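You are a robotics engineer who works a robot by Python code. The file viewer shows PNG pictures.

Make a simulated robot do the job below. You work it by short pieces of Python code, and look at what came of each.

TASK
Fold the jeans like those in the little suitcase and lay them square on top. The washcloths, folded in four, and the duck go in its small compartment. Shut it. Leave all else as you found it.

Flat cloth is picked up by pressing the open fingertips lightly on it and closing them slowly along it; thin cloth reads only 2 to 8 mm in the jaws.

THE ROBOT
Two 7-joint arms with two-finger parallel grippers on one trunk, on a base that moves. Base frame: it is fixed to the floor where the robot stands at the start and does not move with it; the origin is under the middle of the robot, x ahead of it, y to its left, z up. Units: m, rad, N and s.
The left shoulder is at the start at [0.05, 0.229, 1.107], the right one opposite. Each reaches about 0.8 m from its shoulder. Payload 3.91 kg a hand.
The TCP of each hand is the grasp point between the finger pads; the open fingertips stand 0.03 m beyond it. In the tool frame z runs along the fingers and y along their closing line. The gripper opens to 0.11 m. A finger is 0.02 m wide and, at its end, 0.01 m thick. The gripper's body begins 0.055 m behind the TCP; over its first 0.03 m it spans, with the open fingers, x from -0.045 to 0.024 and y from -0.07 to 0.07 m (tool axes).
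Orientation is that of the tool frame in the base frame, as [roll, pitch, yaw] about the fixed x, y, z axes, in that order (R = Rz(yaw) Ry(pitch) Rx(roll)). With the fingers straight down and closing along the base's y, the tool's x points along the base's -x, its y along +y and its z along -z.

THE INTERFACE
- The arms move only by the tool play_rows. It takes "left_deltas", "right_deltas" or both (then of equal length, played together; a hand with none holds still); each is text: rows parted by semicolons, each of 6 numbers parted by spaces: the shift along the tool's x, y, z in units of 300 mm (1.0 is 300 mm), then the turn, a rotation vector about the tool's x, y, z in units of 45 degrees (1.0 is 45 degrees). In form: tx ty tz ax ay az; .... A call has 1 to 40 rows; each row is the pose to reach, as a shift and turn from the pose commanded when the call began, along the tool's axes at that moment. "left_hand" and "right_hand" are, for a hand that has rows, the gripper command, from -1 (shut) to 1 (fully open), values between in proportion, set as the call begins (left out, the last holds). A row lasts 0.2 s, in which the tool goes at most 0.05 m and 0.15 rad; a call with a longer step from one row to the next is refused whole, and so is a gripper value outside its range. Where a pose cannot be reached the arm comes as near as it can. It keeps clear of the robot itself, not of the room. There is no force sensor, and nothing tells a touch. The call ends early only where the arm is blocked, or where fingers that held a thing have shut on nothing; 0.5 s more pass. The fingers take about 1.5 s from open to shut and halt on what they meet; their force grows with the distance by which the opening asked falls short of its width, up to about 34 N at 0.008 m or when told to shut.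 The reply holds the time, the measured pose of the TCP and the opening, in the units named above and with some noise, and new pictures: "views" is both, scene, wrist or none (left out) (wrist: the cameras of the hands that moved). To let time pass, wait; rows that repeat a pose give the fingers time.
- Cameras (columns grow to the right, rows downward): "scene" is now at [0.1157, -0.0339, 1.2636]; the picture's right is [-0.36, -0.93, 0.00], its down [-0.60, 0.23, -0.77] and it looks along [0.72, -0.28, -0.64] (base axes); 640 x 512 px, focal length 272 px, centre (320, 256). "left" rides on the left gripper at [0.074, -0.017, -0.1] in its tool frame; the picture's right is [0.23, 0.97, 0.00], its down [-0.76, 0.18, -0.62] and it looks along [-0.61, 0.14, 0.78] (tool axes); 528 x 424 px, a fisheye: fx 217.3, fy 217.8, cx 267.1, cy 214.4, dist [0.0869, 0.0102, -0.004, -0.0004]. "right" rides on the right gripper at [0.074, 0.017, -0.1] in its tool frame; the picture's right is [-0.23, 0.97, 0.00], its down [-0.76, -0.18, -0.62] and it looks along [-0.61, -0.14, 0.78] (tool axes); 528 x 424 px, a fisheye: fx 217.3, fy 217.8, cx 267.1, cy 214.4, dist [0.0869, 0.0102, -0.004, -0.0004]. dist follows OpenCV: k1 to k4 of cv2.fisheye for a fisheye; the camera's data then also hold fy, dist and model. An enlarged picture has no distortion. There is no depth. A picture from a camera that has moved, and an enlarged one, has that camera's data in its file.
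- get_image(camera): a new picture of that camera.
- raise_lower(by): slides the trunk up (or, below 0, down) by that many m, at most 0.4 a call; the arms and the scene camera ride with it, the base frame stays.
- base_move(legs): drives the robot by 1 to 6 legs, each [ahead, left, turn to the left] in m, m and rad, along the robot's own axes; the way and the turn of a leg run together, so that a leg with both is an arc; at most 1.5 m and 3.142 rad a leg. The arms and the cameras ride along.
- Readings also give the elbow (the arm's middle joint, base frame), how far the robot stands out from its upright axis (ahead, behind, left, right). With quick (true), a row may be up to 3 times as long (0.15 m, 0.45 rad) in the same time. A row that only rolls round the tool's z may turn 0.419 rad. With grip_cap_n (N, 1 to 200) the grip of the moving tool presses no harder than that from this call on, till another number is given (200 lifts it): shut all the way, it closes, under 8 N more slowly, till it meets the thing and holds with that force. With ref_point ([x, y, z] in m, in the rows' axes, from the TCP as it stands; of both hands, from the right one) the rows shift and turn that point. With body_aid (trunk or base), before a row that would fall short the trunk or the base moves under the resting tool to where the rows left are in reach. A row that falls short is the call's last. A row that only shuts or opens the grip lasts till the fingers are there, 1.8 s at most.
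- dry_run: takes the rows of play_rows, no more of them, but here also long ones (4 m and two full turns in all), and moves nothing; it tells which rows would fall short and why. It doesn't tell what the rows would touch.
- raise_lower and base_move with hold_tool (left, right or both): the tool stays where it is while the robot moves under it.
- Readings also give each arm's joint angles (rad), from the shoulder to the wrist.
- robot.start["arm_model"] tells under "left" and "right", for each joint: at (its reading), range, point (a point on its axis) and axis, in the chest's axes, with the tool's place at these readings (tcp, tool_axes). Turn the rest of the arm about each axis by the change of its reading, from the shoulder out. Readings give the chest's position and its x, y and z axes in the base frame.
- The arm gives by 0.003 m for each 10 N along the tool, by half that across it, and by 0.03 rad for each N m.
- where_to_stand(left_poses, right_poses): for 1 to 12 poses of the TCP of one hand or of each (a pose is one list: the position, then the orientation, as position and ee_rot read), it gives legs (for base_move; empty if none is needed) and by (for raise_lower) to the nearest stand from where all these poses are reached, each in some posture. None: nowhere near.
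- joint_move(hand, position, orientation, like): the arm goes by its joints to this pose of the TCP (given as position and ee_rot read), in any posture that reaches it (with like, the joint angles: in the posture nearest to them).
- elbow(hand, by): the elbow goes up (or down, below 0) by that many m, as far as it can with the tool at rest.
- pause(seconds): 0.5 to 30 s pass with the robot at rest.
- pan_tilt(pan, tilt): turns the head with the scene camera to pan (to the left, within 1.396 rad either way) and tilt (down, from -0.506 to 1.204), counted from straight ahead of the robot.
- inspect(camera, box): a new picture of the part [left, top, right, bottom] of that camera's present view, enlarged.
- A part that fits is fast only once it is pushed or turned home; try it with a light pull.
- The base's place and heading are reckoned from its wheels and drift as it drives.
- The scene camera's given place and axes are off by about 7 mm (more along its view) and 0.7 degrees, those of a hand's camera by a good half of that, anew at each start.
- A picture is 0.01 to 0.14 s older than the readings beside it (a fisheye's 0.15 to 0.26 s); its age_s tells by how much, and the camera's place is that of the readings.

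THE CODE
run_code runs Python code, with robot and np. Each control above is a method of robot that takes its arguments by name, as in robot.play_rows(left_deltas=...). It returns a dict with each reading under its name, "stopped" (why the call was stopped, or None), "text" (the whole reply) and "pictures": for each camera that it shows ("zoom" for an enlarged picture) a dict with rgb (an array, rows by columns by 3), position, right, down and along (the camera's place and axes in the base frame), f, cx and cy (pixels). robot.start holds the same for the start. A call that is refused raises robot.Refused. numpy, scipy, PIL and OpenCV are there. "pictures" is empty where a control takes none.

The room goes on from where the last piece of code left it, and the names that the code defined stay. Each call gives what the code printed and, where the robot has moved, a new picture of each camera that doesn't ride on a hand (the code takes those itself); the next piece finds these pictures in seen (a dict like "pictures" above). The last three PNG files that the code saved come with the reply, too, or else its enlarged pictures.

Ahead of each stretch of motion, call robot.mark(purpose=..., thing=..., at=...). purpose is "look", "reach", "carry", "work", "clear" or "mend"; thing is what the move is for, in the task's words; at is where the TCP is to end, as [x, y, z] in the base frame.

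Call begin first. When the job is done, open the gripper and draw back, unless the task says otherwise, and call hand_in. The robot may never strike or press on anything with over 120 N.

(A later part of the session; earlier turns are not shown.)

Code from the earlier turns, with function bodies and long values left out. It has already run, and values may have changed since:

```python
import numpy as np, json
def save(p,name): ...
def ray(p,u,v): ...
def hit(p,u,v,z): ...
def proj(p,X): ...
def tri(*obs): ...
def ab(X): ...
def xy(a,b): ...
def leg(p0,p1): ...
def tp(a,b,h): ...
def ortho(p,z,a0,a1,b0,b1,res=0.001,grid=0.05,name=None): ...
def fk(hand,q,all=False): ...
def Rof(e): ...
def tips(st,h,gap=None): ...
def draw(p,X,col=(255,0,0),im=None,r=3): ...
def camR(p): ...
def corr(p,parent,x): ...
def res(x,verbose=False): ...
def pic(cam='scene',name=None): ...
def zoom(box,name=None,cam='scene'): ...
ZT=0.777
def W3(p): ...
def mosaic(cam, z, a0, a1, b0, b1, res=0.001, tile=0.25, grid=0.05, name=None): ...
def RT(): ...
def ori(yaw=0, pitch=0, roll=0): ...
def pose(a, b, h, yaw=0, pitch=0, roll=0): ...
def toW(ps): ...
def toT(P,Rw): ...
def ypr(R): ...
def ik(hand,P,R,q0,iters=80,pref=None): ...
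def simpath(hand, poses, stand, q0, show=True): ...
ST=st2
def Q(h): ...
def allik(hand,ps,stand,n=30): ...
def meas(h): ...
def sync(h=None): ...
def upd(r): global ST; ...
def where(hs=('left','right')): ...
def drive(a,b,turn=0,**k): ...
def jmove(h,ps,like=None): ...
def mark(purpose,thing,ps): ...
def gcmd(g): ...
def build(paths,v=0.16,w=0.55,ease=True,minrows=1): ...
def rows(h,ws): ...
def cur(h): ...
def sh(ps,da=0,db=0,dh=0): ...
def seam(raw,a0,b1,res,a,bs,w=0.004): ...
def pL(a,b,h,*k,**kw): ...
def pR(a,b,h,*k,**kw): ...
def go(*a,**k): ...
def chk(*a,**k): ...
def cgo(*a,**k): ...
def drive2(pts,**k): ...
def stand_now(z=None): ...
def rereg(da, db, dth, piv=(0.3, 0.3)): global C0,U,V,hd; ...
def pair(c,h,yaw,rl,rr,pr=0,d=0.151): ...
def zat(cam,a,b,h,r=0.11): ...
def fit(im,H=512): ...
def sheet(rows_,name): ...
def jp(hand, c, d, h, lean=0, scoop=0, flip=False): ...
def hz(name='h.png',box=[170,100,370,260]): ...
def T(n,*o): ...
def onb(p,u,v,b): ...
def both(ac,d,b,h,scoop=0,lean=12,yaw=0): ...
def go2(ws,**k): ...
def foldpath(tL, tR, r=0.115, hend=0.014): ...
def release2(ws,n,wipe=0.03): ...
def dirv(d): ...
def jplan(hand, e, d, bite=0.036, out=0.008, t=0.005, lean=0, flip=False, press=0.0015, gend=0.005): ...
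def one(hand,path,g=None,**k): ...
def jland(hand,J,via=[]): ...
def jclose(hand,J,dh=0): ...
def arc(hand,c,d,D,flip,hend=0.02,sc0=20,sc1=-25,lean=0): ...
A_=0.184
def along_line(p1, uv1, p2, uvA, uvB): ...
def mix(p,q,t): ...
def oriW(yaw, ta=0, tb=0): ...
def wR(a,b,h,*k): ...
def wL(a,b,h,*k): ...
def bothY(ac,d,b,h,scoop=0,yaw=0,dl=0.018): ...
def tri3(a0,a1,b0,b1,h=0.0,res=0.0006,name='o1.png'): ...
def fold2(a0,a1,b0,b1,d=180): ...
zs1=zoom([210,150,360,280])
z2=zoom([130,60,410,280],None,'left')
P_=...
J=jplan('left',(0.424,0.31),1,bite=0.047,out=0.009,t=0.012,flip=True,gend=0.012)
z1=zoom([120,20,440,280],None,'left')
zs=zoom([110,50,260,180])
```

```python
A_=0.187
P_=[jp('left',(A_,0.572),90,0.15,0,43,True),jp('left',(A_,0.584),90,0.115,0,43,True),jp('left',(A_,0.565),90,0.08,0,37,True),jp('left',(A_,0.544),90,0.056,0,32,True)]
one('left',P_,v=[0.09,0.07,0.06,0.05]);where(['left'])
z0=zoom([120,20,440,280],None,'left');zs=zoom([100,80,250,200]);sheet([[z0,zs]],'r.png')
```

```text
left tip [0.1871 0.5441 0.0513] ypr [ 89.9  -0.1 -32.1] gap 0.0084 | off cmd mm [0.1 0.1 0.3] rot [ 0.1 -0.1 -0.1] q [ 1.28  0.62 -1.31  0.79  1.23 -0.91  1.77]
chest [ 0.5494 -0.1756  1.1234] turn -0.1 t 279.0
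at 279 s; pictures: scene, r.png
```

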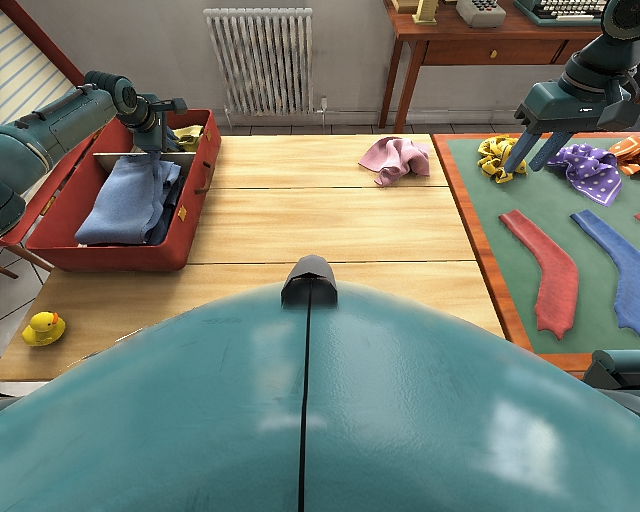

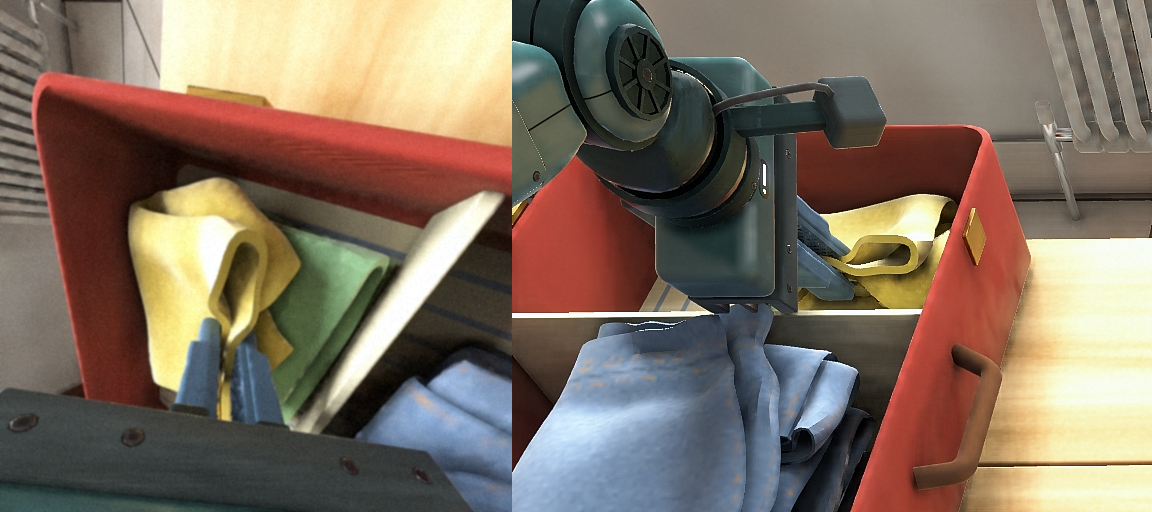

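```python
mark('clear','yellow washcloth',jp('left',(A_,0.49),90,0.15,0,30,True))
one('left',[jp('left',(A_,0.542),90,0.071,0,32,True)],0.045,v=0.03,hold=1)
z0=zoom([120,20,440,280],None,'left')
one('left',[jp('left',(A_,0.512),90,0.118,0,31,True),jp('left',(A_,0.49),90,0.155,0,29,True)],v=0.08);where(['left'])
z1=zoom([150,20,400,240],None,'left');zs=zoom([130,100,230,180]);sheet([[z0,z1,zs]],'r.png')
m1=mosaic('left',ZT+0.035,0.0,0.35,0.42,0.72,res=0.0006,tile=0.18,name='o1.png')
```

```text
left tip [0.1872 0.4891 0.1504] ypr [ 89.9   0.  -29.2] gap 0.0444 | off cmd mm [ 0.2 -0.9  0.4] rot [ 0.2 -0.  -0.1] q [ 1.41  0.85 -1.31  1.22  1.24 -1.19  1.95]
chest [ 0.5494 -0.1757  1.1235] turn -0.1 t 281.8
at 282 s; pictures: scene, r.png, o1.png
```

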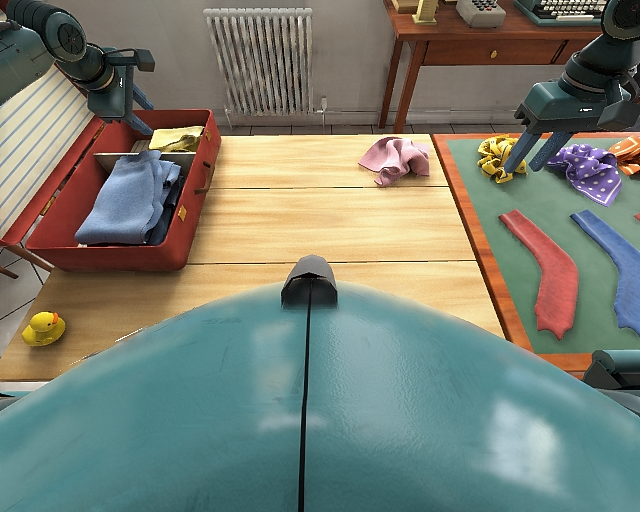

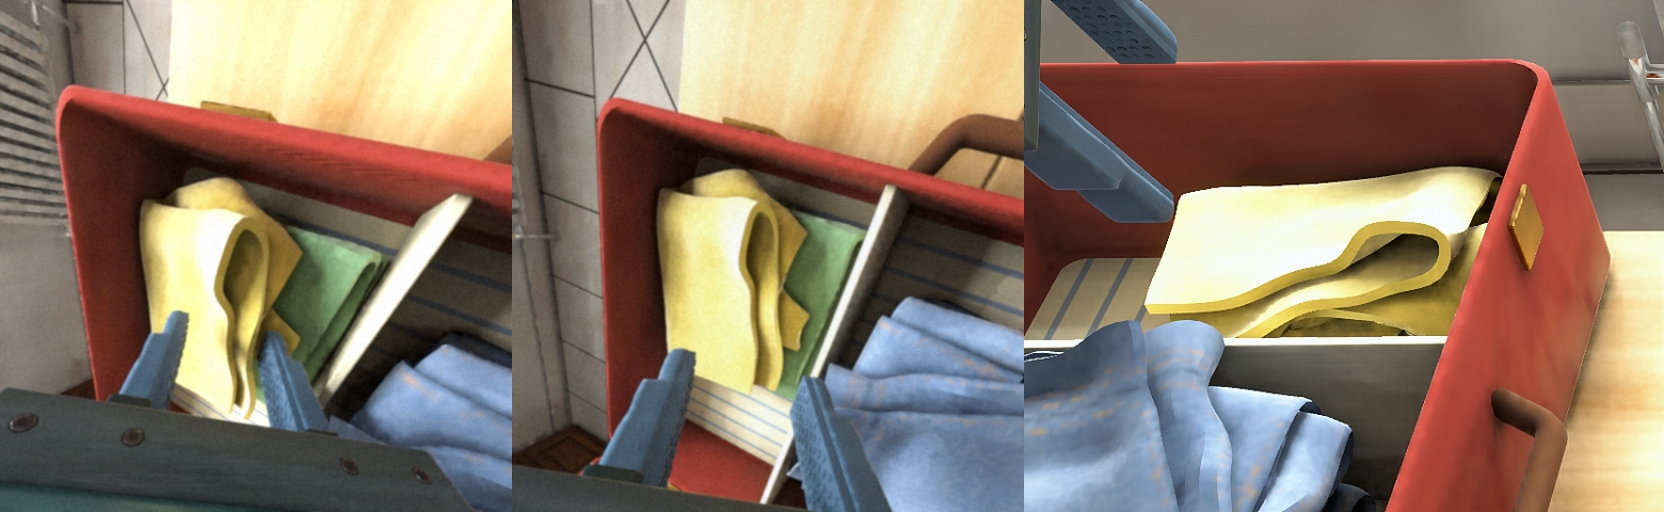

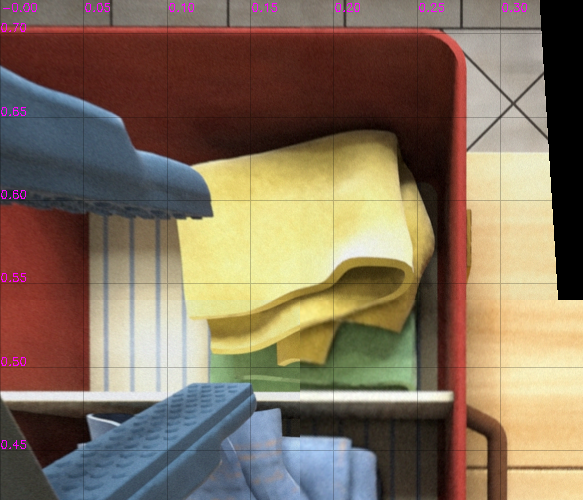

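```python
T('top corner',(zs,122,305),(z1,240,392));T('tube',(zs,424,245),(z1,253,200));T('fold corner +a',(zs,470,172),(z1,150,192))
for uv in [(200,294),(260,275),(311,255),(350,228)]: print('top edge',along_line(zs,uv,z1,(240,392),(232,262)))
for uv in [(260,308),(330,298),(380,285)]: print('2nd edge',along_line(zs,uv,z1,(265,392),(262,230)))
z2=zoom([235,60,340,190],None,'left');zs2=zoom([145,120,210,160]);sheet([[z2,zs2]],'r.png')
```

```text
top corner [0.1306 0.5287 0.0532] [0.0034, 0.0034]
tube [0.2508 0.5414 0.0711] [0.001, 0.001]
fold corner +a [0.2381 0.6352 0.0429] [0.0006, 0.0006]
top edge [0.1547 0.5367 0.0526]
top edge [0.1792 0.5422 0.0572]
top edge [0.2013 0.5458 0.0634]
top edge [0.2217 0.5454 0.0753]
2nd edge [0.1846 0.522  0.0566]
2nd edge [0.2087 0.5311 0.0544]
2nd edge [0.228  0.5365 0.0562]
at 282 s; pictures: r.png
```

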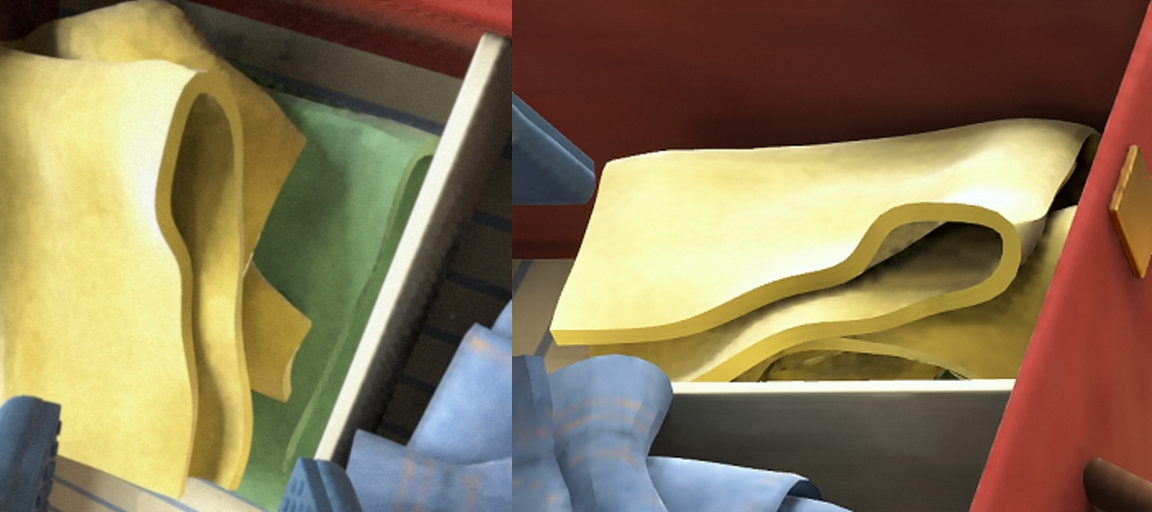

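```python
def jl(a,b,h,sc): return jp('left',(a,b),90,h+0.005,0,sc,True)
mark('mend','yellow washcloth',jl(0.19,0.568,0.052,32))
one('left',[jl(0.19,0.53,0.10,26),jl(0.19,0.543,0.054,25),jl(0.19,0.556,0.05,30)],0.046,v=[0.1,0.07,0.04]);where(['left'])
z0=zoom([170,80,370,260],None,'left');zs=zoom([130,100,230,180]);sheet([[z0,zs]],'r.png')
```

```text
left tip [0.1898 0.5556 0.05  ] ypr [ 90.    0.  -29.9] gap 0.0444 | off cmd mm [-0.2 -0.4 -0. ] rot [-0.1 -0.   0. ] q [ 1.3   0.51 -1.27  0.6   1.26 -0.95  1.66]
chest [ 0.5494 -0.1756  1.1235] turn -0.1 t 284.0
at 284 s; pictures: scene, r.png
```

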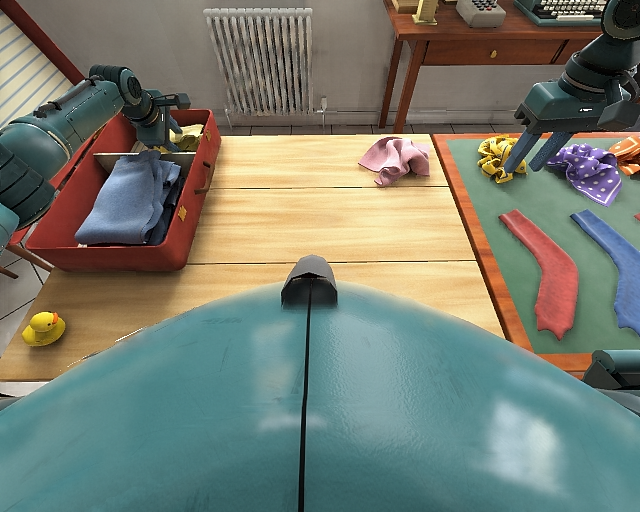

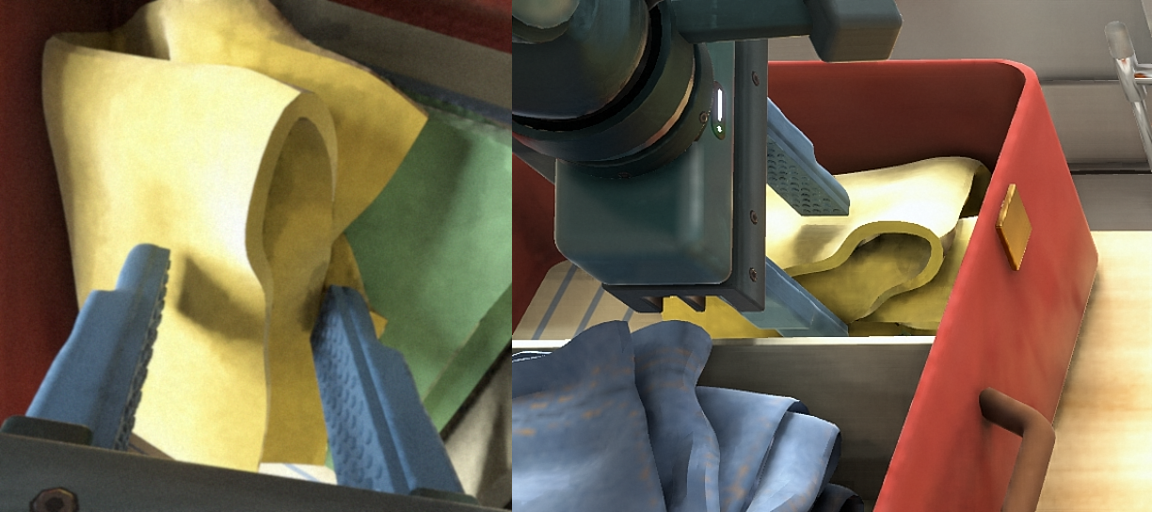

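```python
where()
import inspect as _i
pl=pic('left','l.png'); ps_=pic('scene','s.png')
```

```text
left tip [0.1898 0.5556 0.05  ] ypr [ 90.    0.  -29.9] gap 0.0444 | off cmd mm [-0.2 -0.4 -0. ] rot [-0.1 -0.   0. ] q [ 1.3   0.51 -1.27  0.6   1.26 -0.95  1.66]
right tip [0.9055 0.2899 0.169 ] ypr [4.8 0.1 0. ] gap 0.0360 | off cmd mm [ 0.5 -0.1  0. ] rot [ 0.1  0.  -0.2] q [ 1.77  1.11 -1.7   1.68  1.66 -1.61  0.48]
chest [ 0.5494 -0.1756  1.1235] turn -0.1 t 284.0
at 284 s; pictures: l.png, s.png
```

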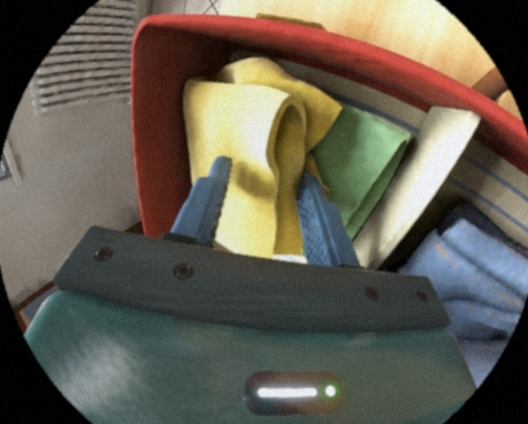

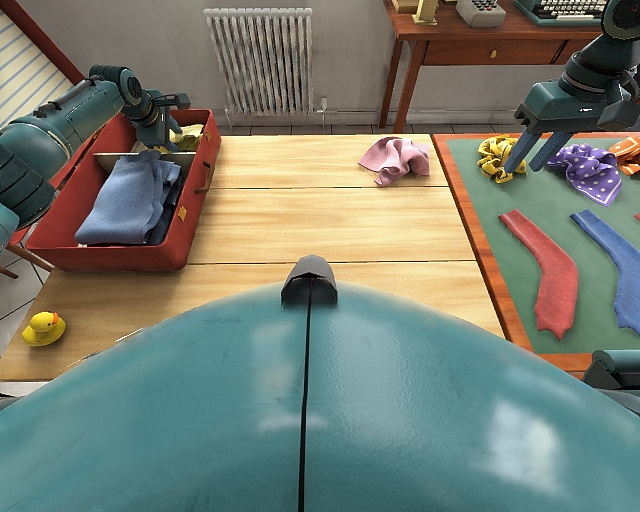

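```python
z=zoom([160,40,400,280],'z.png','left');z2=zoom([130,100,230,180],'z2.png','scene'); z3=zoom([240,130,340,260],'z3.png','left')
```

```text
at 284 s; pictures: z.png, z2.png, z3.png
```

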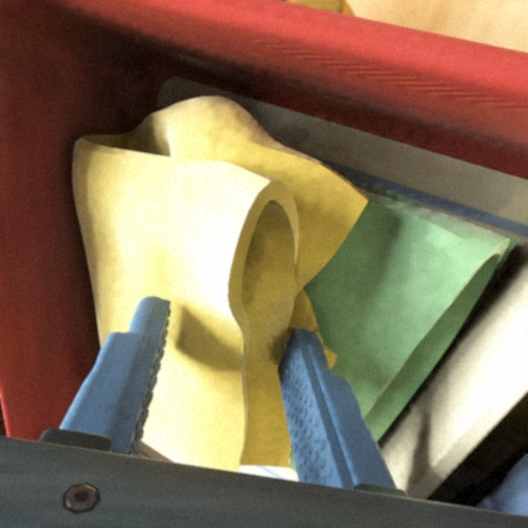

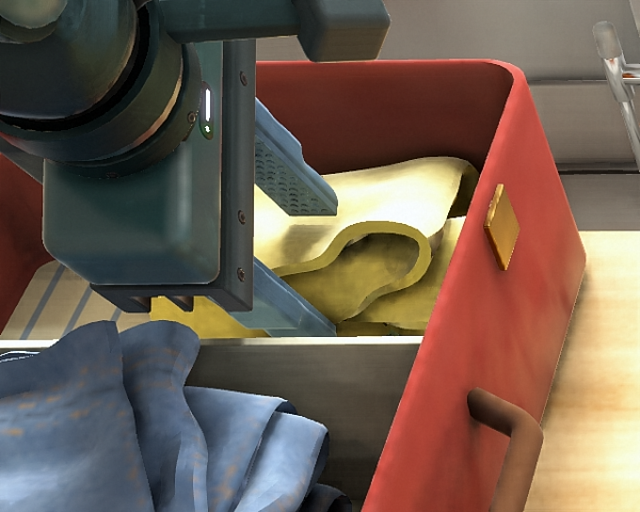

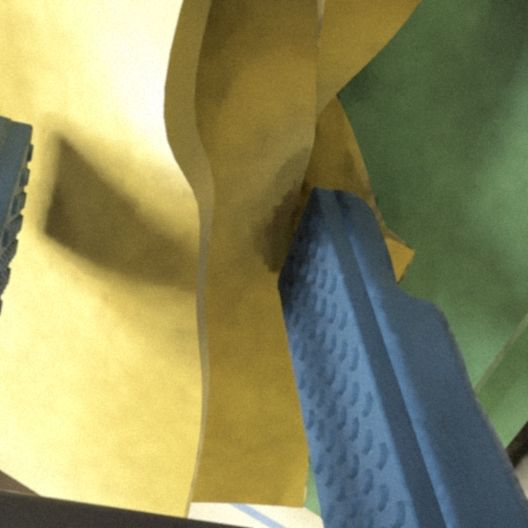

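```python
P=jl(0.19,0.551,0.049,30)
mark('mend','yellow washcloth',P)
one('left',[P],0.058,v=0.04);where(['left'])
z=zoom([160,40,400,280],'z.png','left');z2=zoom([130,100,230,180],'z2.png','scene'); z3=zoom([240,130,340,260],'z3.png','left')
```

```text
left tip [0.1901 0.5504 0.0496] ypr [ 90.    0.  -29.9] gap 0.0576 | off cmd mm [ 0.1 -0.6  0.6] rot [-0.1 -0.   0. ] q [ 1.29  0.54 -1.27  0.66  1.24 -0.95  1.7 ]
chest [ 0.5495 -0.1756  1.1235] turn -0.1 t 284.7
at 285 s; pictures: scene, z.png, z2.png, z3.png
```

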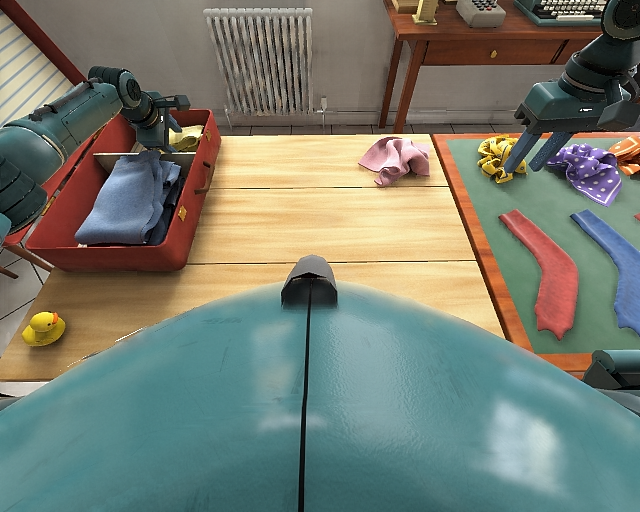

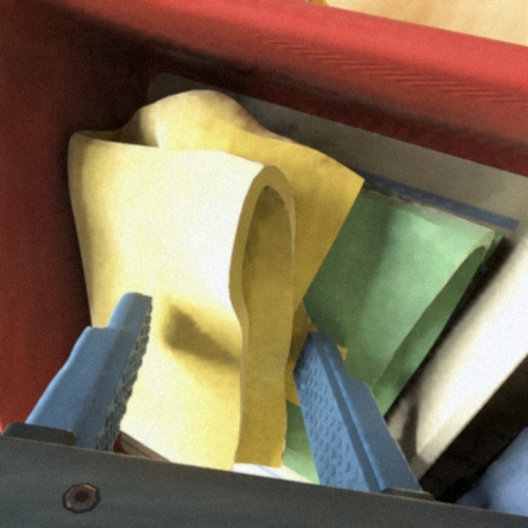

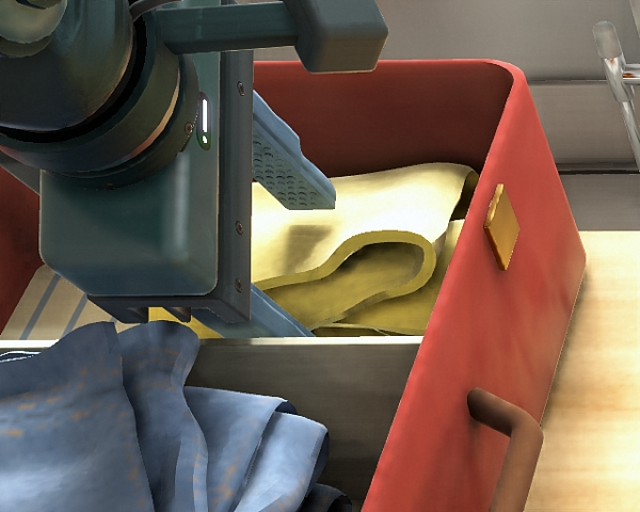

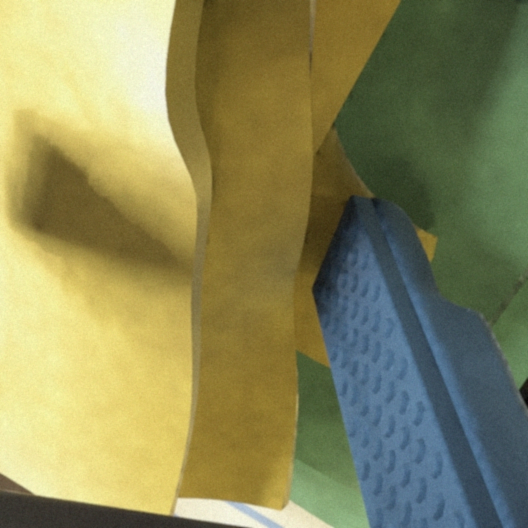

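```python
one('left',[jl(0.19,0.562,0.0445,31)],0.03,v=0.04);where(['left'])
z=zoom([160,40,400,280],'z.png','left');z2=zoom([130,100,230,180],'z2.png','scene')
```

```text
left tip [0.1903 0.5619 0.0445] ypr [ 90.   0. -31.] gap 0.0278 | off cmd mm [ 0.3 -0.1 -0. ] rot [0. 0. 0.] q [ 1.29  0.48 -1.25  0.54  1.26 -0.91  1.63]
chest [ 0.5493 -0.1757  1.1235] turn -0.1 t 285.6
at 286 s; pictures: scene, z.png, z2.png
```

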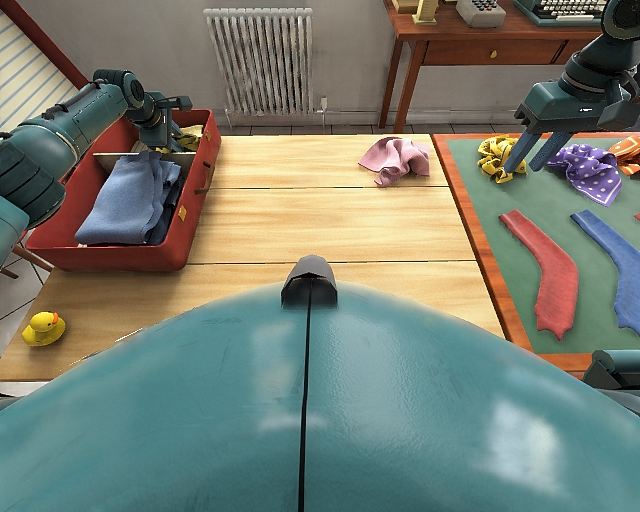

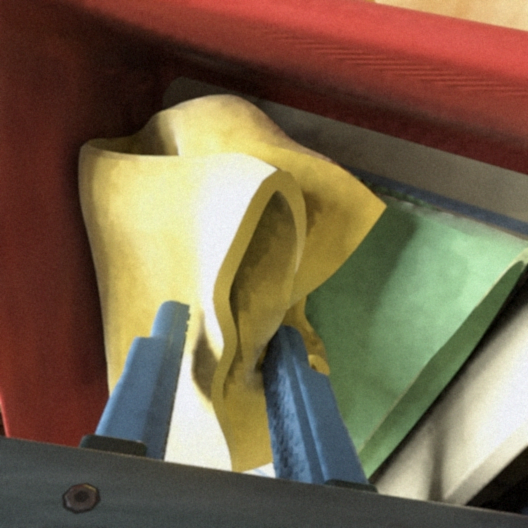

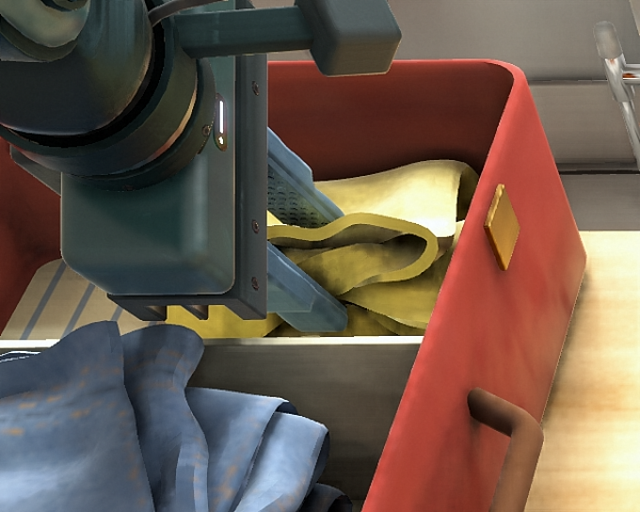

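```python
one('left',[jl(0.19,0.572,0.043,32)],0.0,v=0.04,hold=2);where(['left'])
z=zoom([160,40,400,280],'z.png','left');z2=zoom([130,100,230,180],'z2.png','scene')
```

```text
left tip [0.1901 0.5719 0.0436] ypr [ 90.1  -0.2 -31.8] gap 0.0116 | off cmd mm [ 0.1 -0.1  0.6] rot [-0.2 -0.2  0.1] q [ 1.31  0.4  -1.23  0.39  1.28 -0.88  1.53]
chest [ 0.5494 -0.1757  1.1235] turn -0.1 t 286.8
at 287 s; pictures: scene, z.png, z2.png
```

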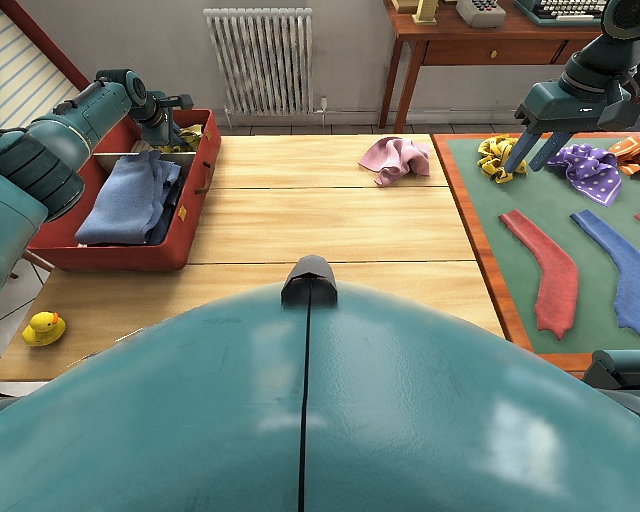

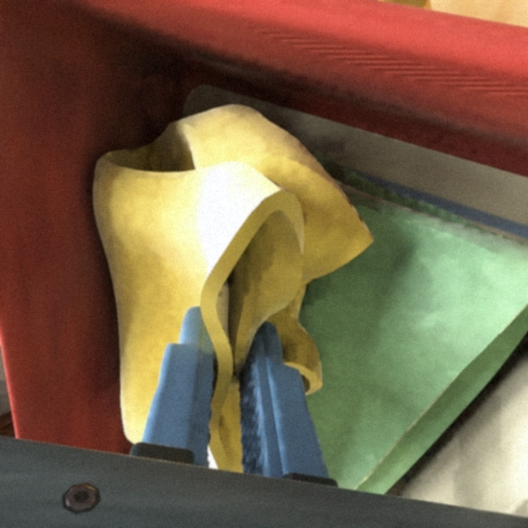

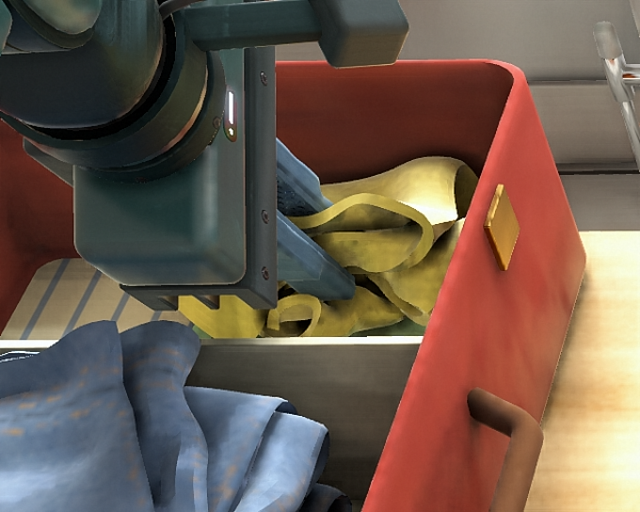

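```python
path=[jl(0.19,0.565,0.10,32),jl(0.195,0.555,0.19,28),jl(0.205,0.54,0.28,22),jl(0.235,0.51,0.345,15)]
mark('mend','yellow washcloth',path[-1])
one('left',path,v=[0.08,0.12,0.12,0.12]);where(['left'])
pl=pic('left','l.png');z2=zoom([110,10,310,200],'z2.png','scene')
```

```text
Traceback (most recent call last):
  File "code127", line 3, in <module>
    one('left',path,v=[0.08,0.12,0.12,0.12]);where(['left'])
    ~~~^^^^^^^^^^^^^^^^^^^^^^^^^^^^^^^^^^^^^
  File "code83", line 11, in one
    return cgo(L=path,gl=g,**k) if hand=='left' else cgo(R=path,gr=g,**k)
           ~~~^^^^^^^^^^^^^^^^^
  File "code49", line 14, in cgo
    chk(*a,**k);return go(*a,**k)
    ~~~^^^^^^^^
  File "code49", line 12, in chk
    if 'every row is in reach' not in t: raise RuntimeError(t)
                                         ^^^^^^^^^^^^^^^^^^^^^
RuntimeError: left hand would fall short: row 13, 14, 15 (row 13: joint 4 at its end (1 is at the shoulder); short by 0.024 m and 0.035 rad; the last pose is in reach with the trunk moved by 0.05 m; with body_aid the robot looks for a place from which the rows are in reach)
at 287 s; pictures: scene
```

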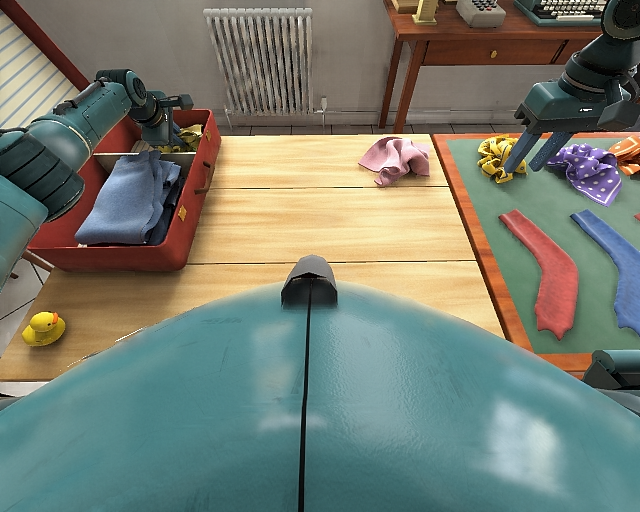

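```python
path=[jl(0.19,0.565,0.10,32),jl(0.195,0.555,0.19,34),jl(0.205,0.54,0.28,36),jl(0.235,0.52,0.345,36)]
mark('mend','yellow washcloth',path[-1])
one('left',path,v=[0.08,0.12,0.12,0.12]);where(['left'])
pl=pic('left','l.png');z2=zoom([110,10,310,200],'z2.png','scene')
```

```text
left tip [0.2351 0.52   0.3452] ypr [ 90.2  -0.1 -35.7] gap 0.0116 | off cmd mm [0.1 0.  0.2] rot [-0.3 -0.1  0.2] q [ 1.76  0.64 -1.27  1.02  1.26 -1.42  1.92]
chest [ 0.5493 -0.1754  1.123 ] turn -0.1 t 290.3
at 290 s; pictures: scene, l.png, z2.png
```

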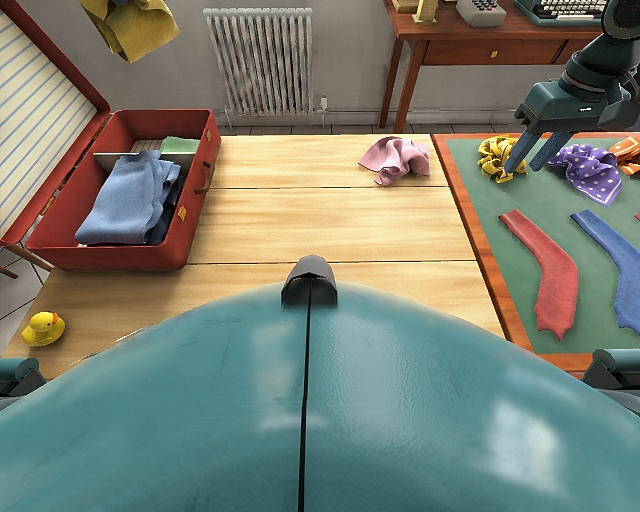

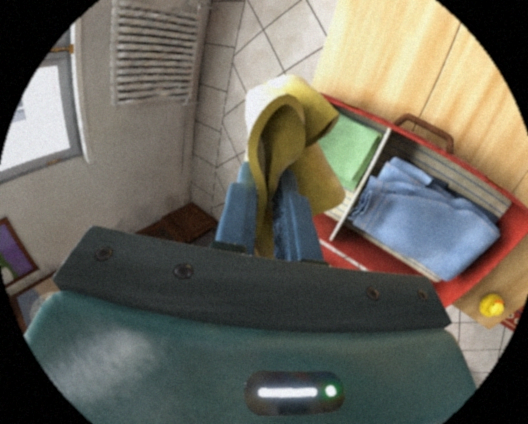

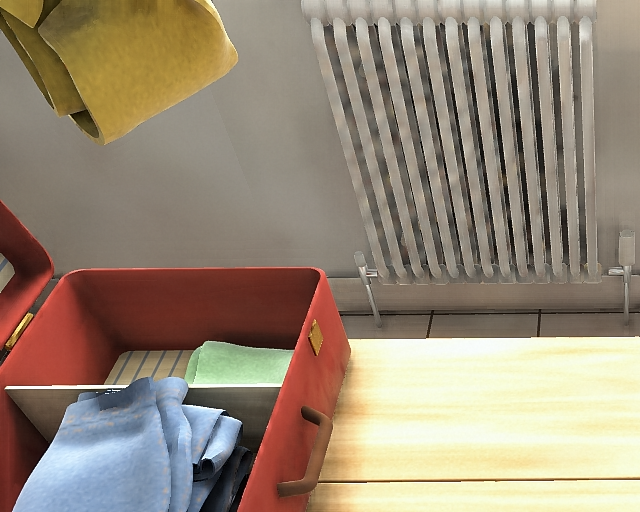

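```python
path=[jl(0.33,0.46,0.31,34),jl(0.45,0.38,0.225,30)]
mark('mend','yellow washcloth',path[-1])
one('left',path,v=0.16);where(['left'])
pl=pic('left','l.png');z2=zat('scene',0.45,0.42,0.17,0.1);save(z2,'z2.png');z=zoom([180,40,380,240],'z.png','left')
```

```text
left tip [0.4499 0.3801 0.2252] ypr [ 89.8   0.1 -30.2] gap 0.0116 | off cmd mm [-0.1  0.1  0.2] rot [ 0.2  0.1 -0.2] q [ 1.59  0.54 -1.38  1.76  1.13 -1.57  2.74]
chest [ 0.5493 -0.1757  1.1234] turn -0.1 t 292.7
at 293 s; pictures: scene, l.png, z2.png, z.png
```

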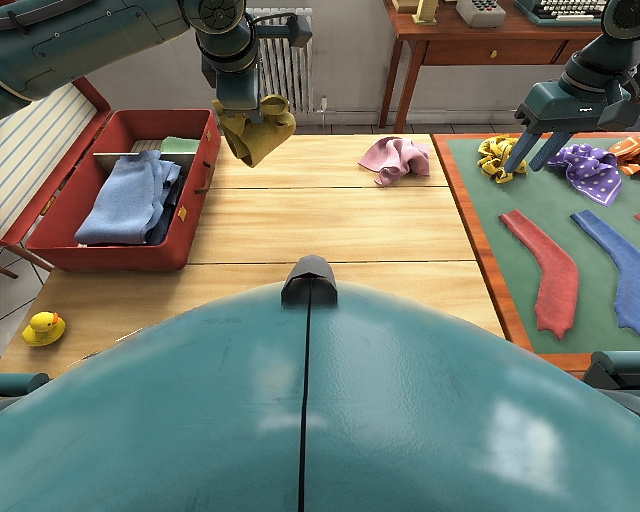

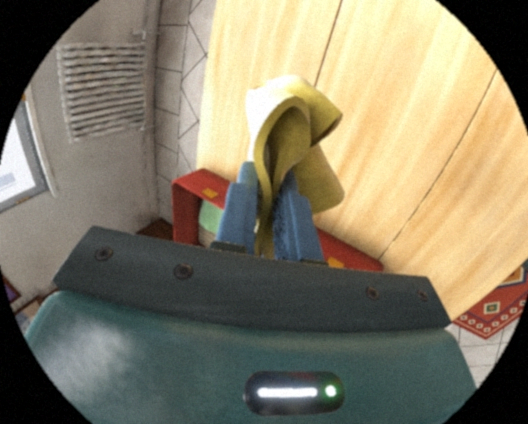

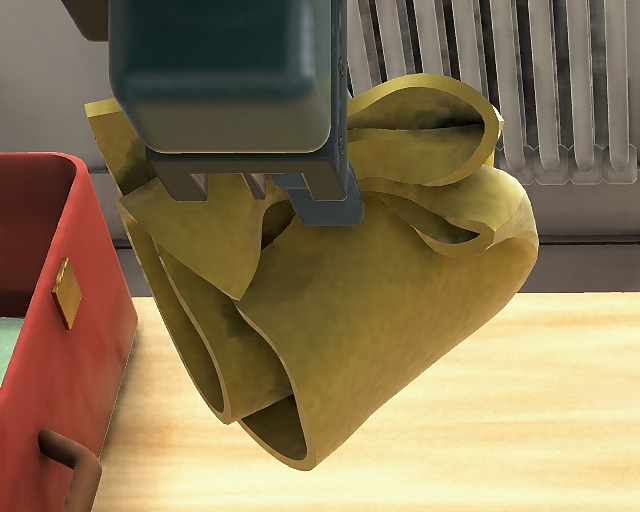

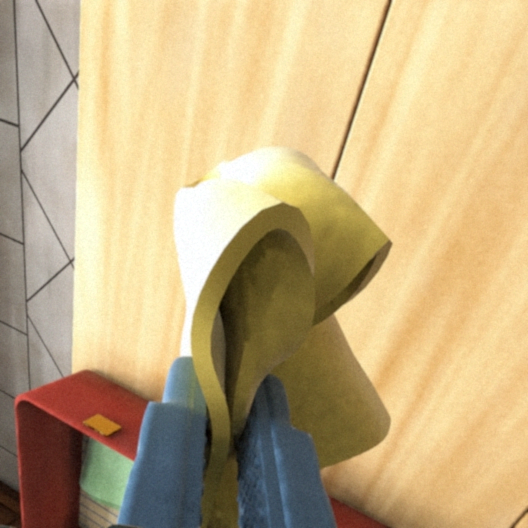

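```python
def jd(a,b,h,sc,d=0): return jp('left',(a,b),d,h+0.005,0,sc,True)
path=[jd(0.52,0.35,0.18,30,45),jd(0.57,0.33,0.125,32,0),jd(0.545,0.33,0.085,35),jd(0.505,0.33,0.045,38),jd(0.475,0.33,0.018,40)]
mark('mend','yellow washcloth',path[-1])
one('left',path,v=[0.14,0.14,0.08,0.08,0.06]);where(['left'])
pl=pic('left','l.png');z2=zat('scene',0.52,0.33,0.02,0.1);save(z2,'z2.png');z=zoom([140,40,400,280],'z.png','left')
```

```text
left tip [0.4752 0.3306 0.0179] ypr [  0.2  -0.1 -39.8] gap 0.0104 | off cmd mm [ 0.2  0.6 -0.1] rot [-0.1  0.2  0.2] q [ 1.03  0.67 -1.27  1.46  1.74 -1.04  0.57]
chest [ 0.5497 -0.1756  1.1243] turn -0.1 t 298.4
at 299 s; pictures: scene, l.png, z2.png, z.png
```

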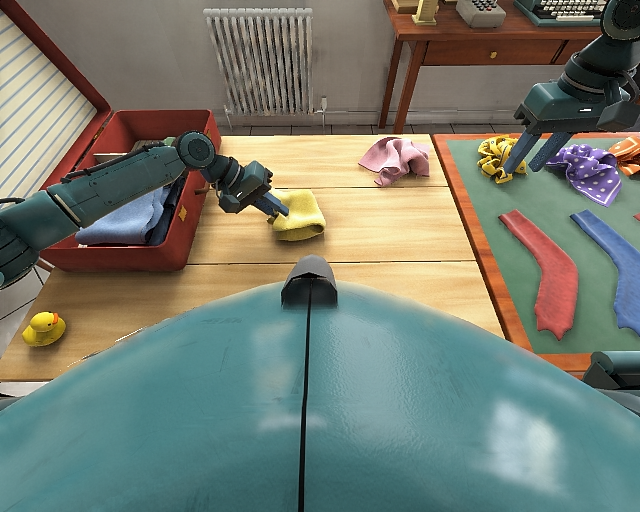

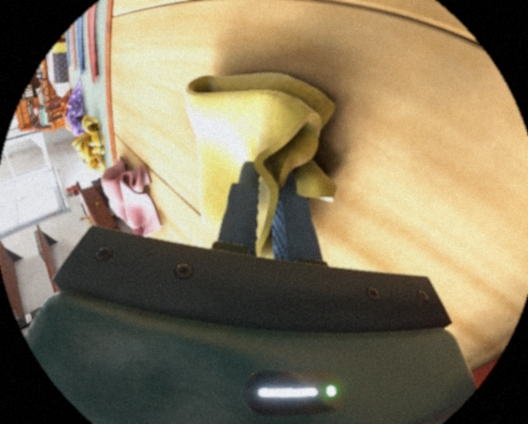

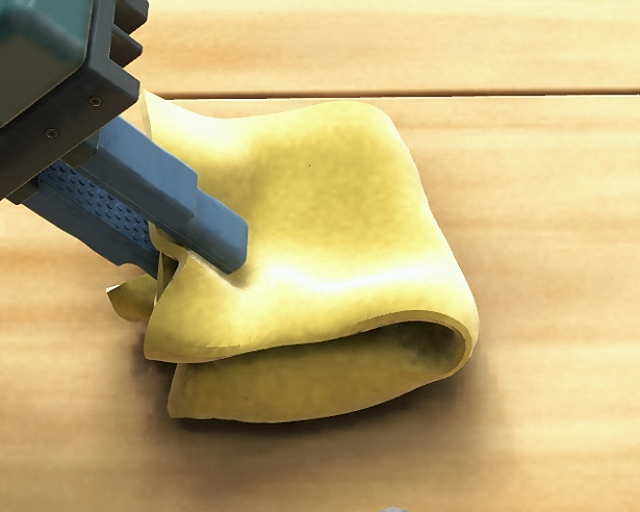

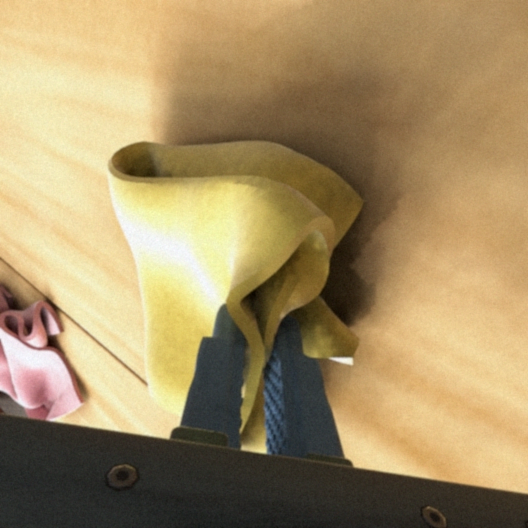

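```python
path=[jd(0.472,0.33,0.028,40),jd(0.445,0.33,0.04,38),jd(0.41,0.33,0.09,25)]
mark('clear','yellow washcloth',path[-1])
one('left',path[:1],0.04,v=0.03);one('left',path[1:],v=[0.06,0.12]);where(['left'])
pl=pic('left','l.png');z2=zat('scene',0.52,0.33,0.02,0.1);save(z2,'z2.png');z=zat('left',0.52,0.33,0.02,0.1);save(z,'z.png')
```

```text
left tip [0.4098 0.3299 0.0902] ypr [  0.    0.3 -25. ] gap 0.0404 | off cmd mm [-0.2 -0.1  0.2] rot [ 0.3 -0.   0. ] q [ 1.27  0.78 -1.31  1.58  1.67 -1.31  0.75]
chest [ 0.5495 -0.1755  1.122 ] turn -0.1 t 301.3
at 301 s; pictures: scene, l.png, z2.png, z.png
```

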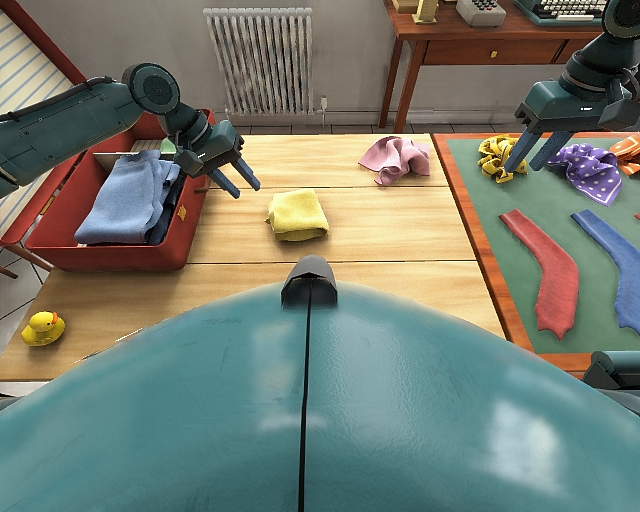

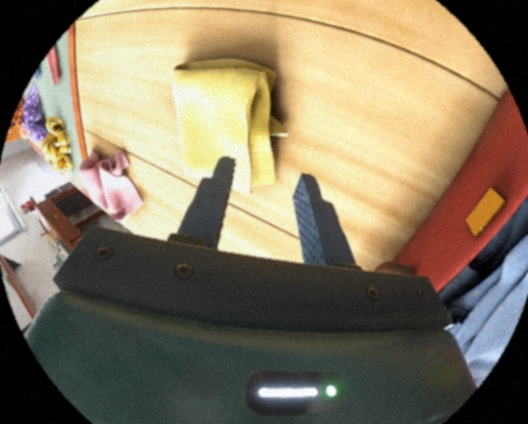

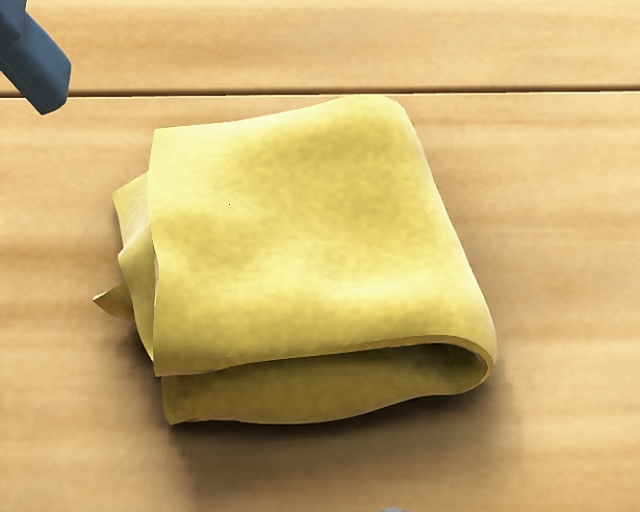

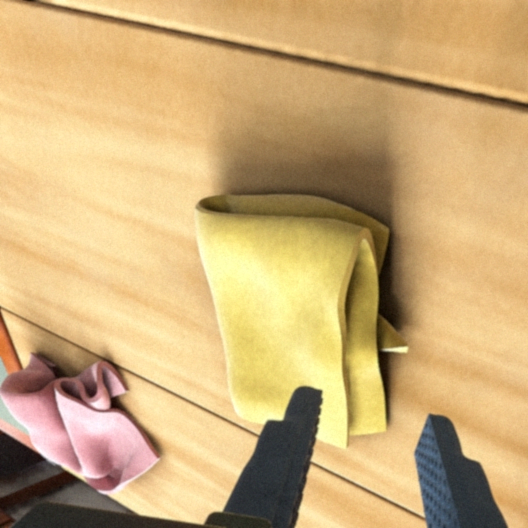

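```python
zs=zat('scene',0.49,0.33,0.02,0.075);zl=zoom([215,50,315,205],None,'left');pr=pic('right');zr=zat('right',0.52,0.33,0.02,0.1)
save(zs,'z.png');save(zl,'z2.png');save(zr,'z3.png')
A=z2;B=z
T('top near-left',(A,156,375),(B,365,228));T('top far-left',(A,155,128),(B,346,447));T('L2 far',(A,112,190),(B,386,432));T('low near-left',(A,170,423),(B,389,228));T('poke',(A,93,299),(B,408,349));T('near right',(A,497,362),(B,196,206))
```

```text
top near-left [0.4594 0.2732 0.0241] [0.0008, 0.0008]
top far-left [0.4484 0.4    0.0149] [0.0007, 0.0007]
L2 far [ 0.4292  0.3882 -0.0067] [0.0009, 0.0009]
low near-left [ 0.4598  0.2722 -0.0037] [0.0019, 0.0019]
poke [0.4288 0.3253 0.0019] [0.0013, 0.0013]
near right [0.5775 0.2884 0.0107] [0.0, 0.0]
at 301 s; pictures: z.png, z2.png, z3.png
```

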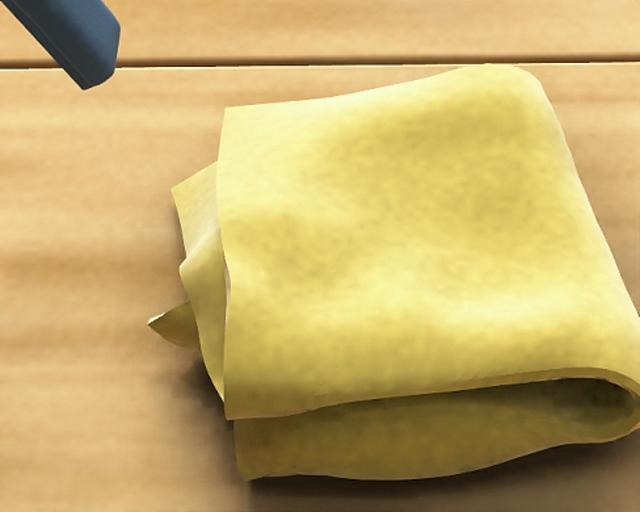

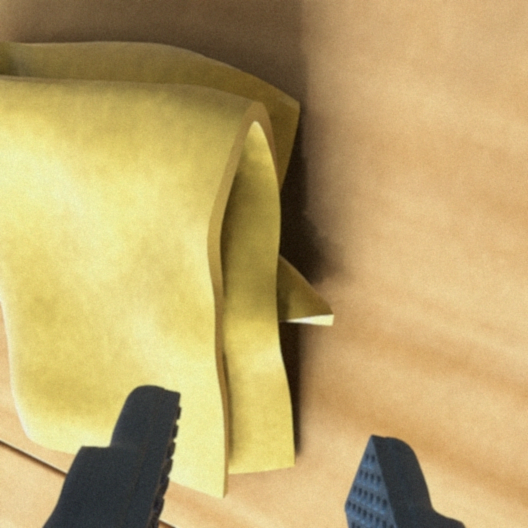

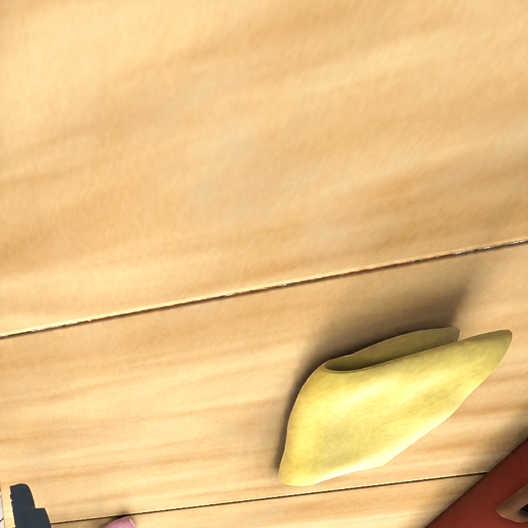

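```python
def curve(pa,ca,pb,cb,name=''):
    # match polyline ca (in pa) with polyline cb (in pb) by epipolar closeness
    cb=np.array(cb,float);dense=np.vstack([np.linspace(cb[i],cb[i+1],25) for i in range(len(cb)-1)])
    for u,v in ca:
        best=None
        for q in dense:
            X,e=tri((pa,u,v),(pb,q[0],q[1]))
            if best is None or e[0]<best[0]: best=(e[0],X,q)
        t=ab(best[1]);t[2]-=ZT;print(name,(u,v),t,best[0],best[2].round())
curve(zl,[(294,466),(290,400),(280,340),(277,280),(280,220),(272,160)],zs,[(172,188),(180,225),(183,265),(190,310),(203,360),(222,400)],'L2')
curve(zl,[(225,495),(218,400),(212,320),(210,250),(228,180)],zs,[(226,108),(217,170),(220,240),(228,290),(225,350),(227,418)],'L1')
```

```text
L2 (294, 466) [ 0.4296  0.3878 -0.0089] 0.0001 [173. 193.]
L2 (290, 400) [ 0.4362  0.3582 -0.001 ] 0.0001 [182. 247.]
L2 (280, 340) [0.4413 0.3342 0.0113] 0.0001 [185. 280.]
L2 (277, 280) [0.4457 0.3156 0.0145] 0.0 [193. 322.]
L2 (280, 220) [0.4512 0.3002 0.0091] 0.0 [211. 377.]
L2 (272, 160) [0.4557 0.2858 0.0157] 0.001 [222. 400.]
L1 (225, 495) [0.448  0.4005 0.0124] 0.0001 [225. 113.]
L1 (218, 400) [0.4516 0.3549 0.0282] 0.0001 [218. 188.]
L1 (212, 320) [0.4554 0.3275 0.0351] 0.0001 [220. 242.]
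L1 (210, 250) [0.4591 0.3085 0.0365] 0.0001 [228. 290.]
L1 (228, 180) [0.4591 0.2909 0.0324] 0.0 [225. 350.]
at 301 s; pictures: none, as the robot has not moved
```

```python
bb=0.356
P0=jd(0.444,bb,0.0195,38)
mark('mend','yellow washcloth',P0)
one('left',[jd(0.43,bb-0.004,0.05,35),P0],0.06,v=[0.1,0.05]);where(['left'])
one('left',[jd(0.465,bb,0.0145,38)],0.04,v=0.04);where(['left'])
z2=zat('scene',0.50,0.34,0.02,0.085);save(z2,'z2.png');z=zoom([160,60,380,270],'z.png','left')
```

```text
left tip [0.4435 0.3561 0.0199] ypr [ -0.1  -0.1 -38.1] gap 0.0604 | off cmd mm [-0.5  0.1  0.4] rot [-0.1 -0.1 -0.1] q [ 1.08  0.66 -1.27  1.33  1.79 -1.11  0.46]
chest [ 0.5495 -0.1759  1.1239] turn -0.1 t 302.8
left tip [0.4655 0.3559 0.0143] ypr [ -0.1   0.  -38.1] gap 0.0404 | off cmd mm [ 0.5 -0.1 -0.2] rot [-0.  -0.1 -0.1] q [ 1.08  0.61 -1.28  1.32  1.76 -1.09  0.5 ]
chest [ 0.5495 -0.1759  1.1239] turn -0.1 t 303.8
at 304 s; pictures: scene, z2.png, z.png
```

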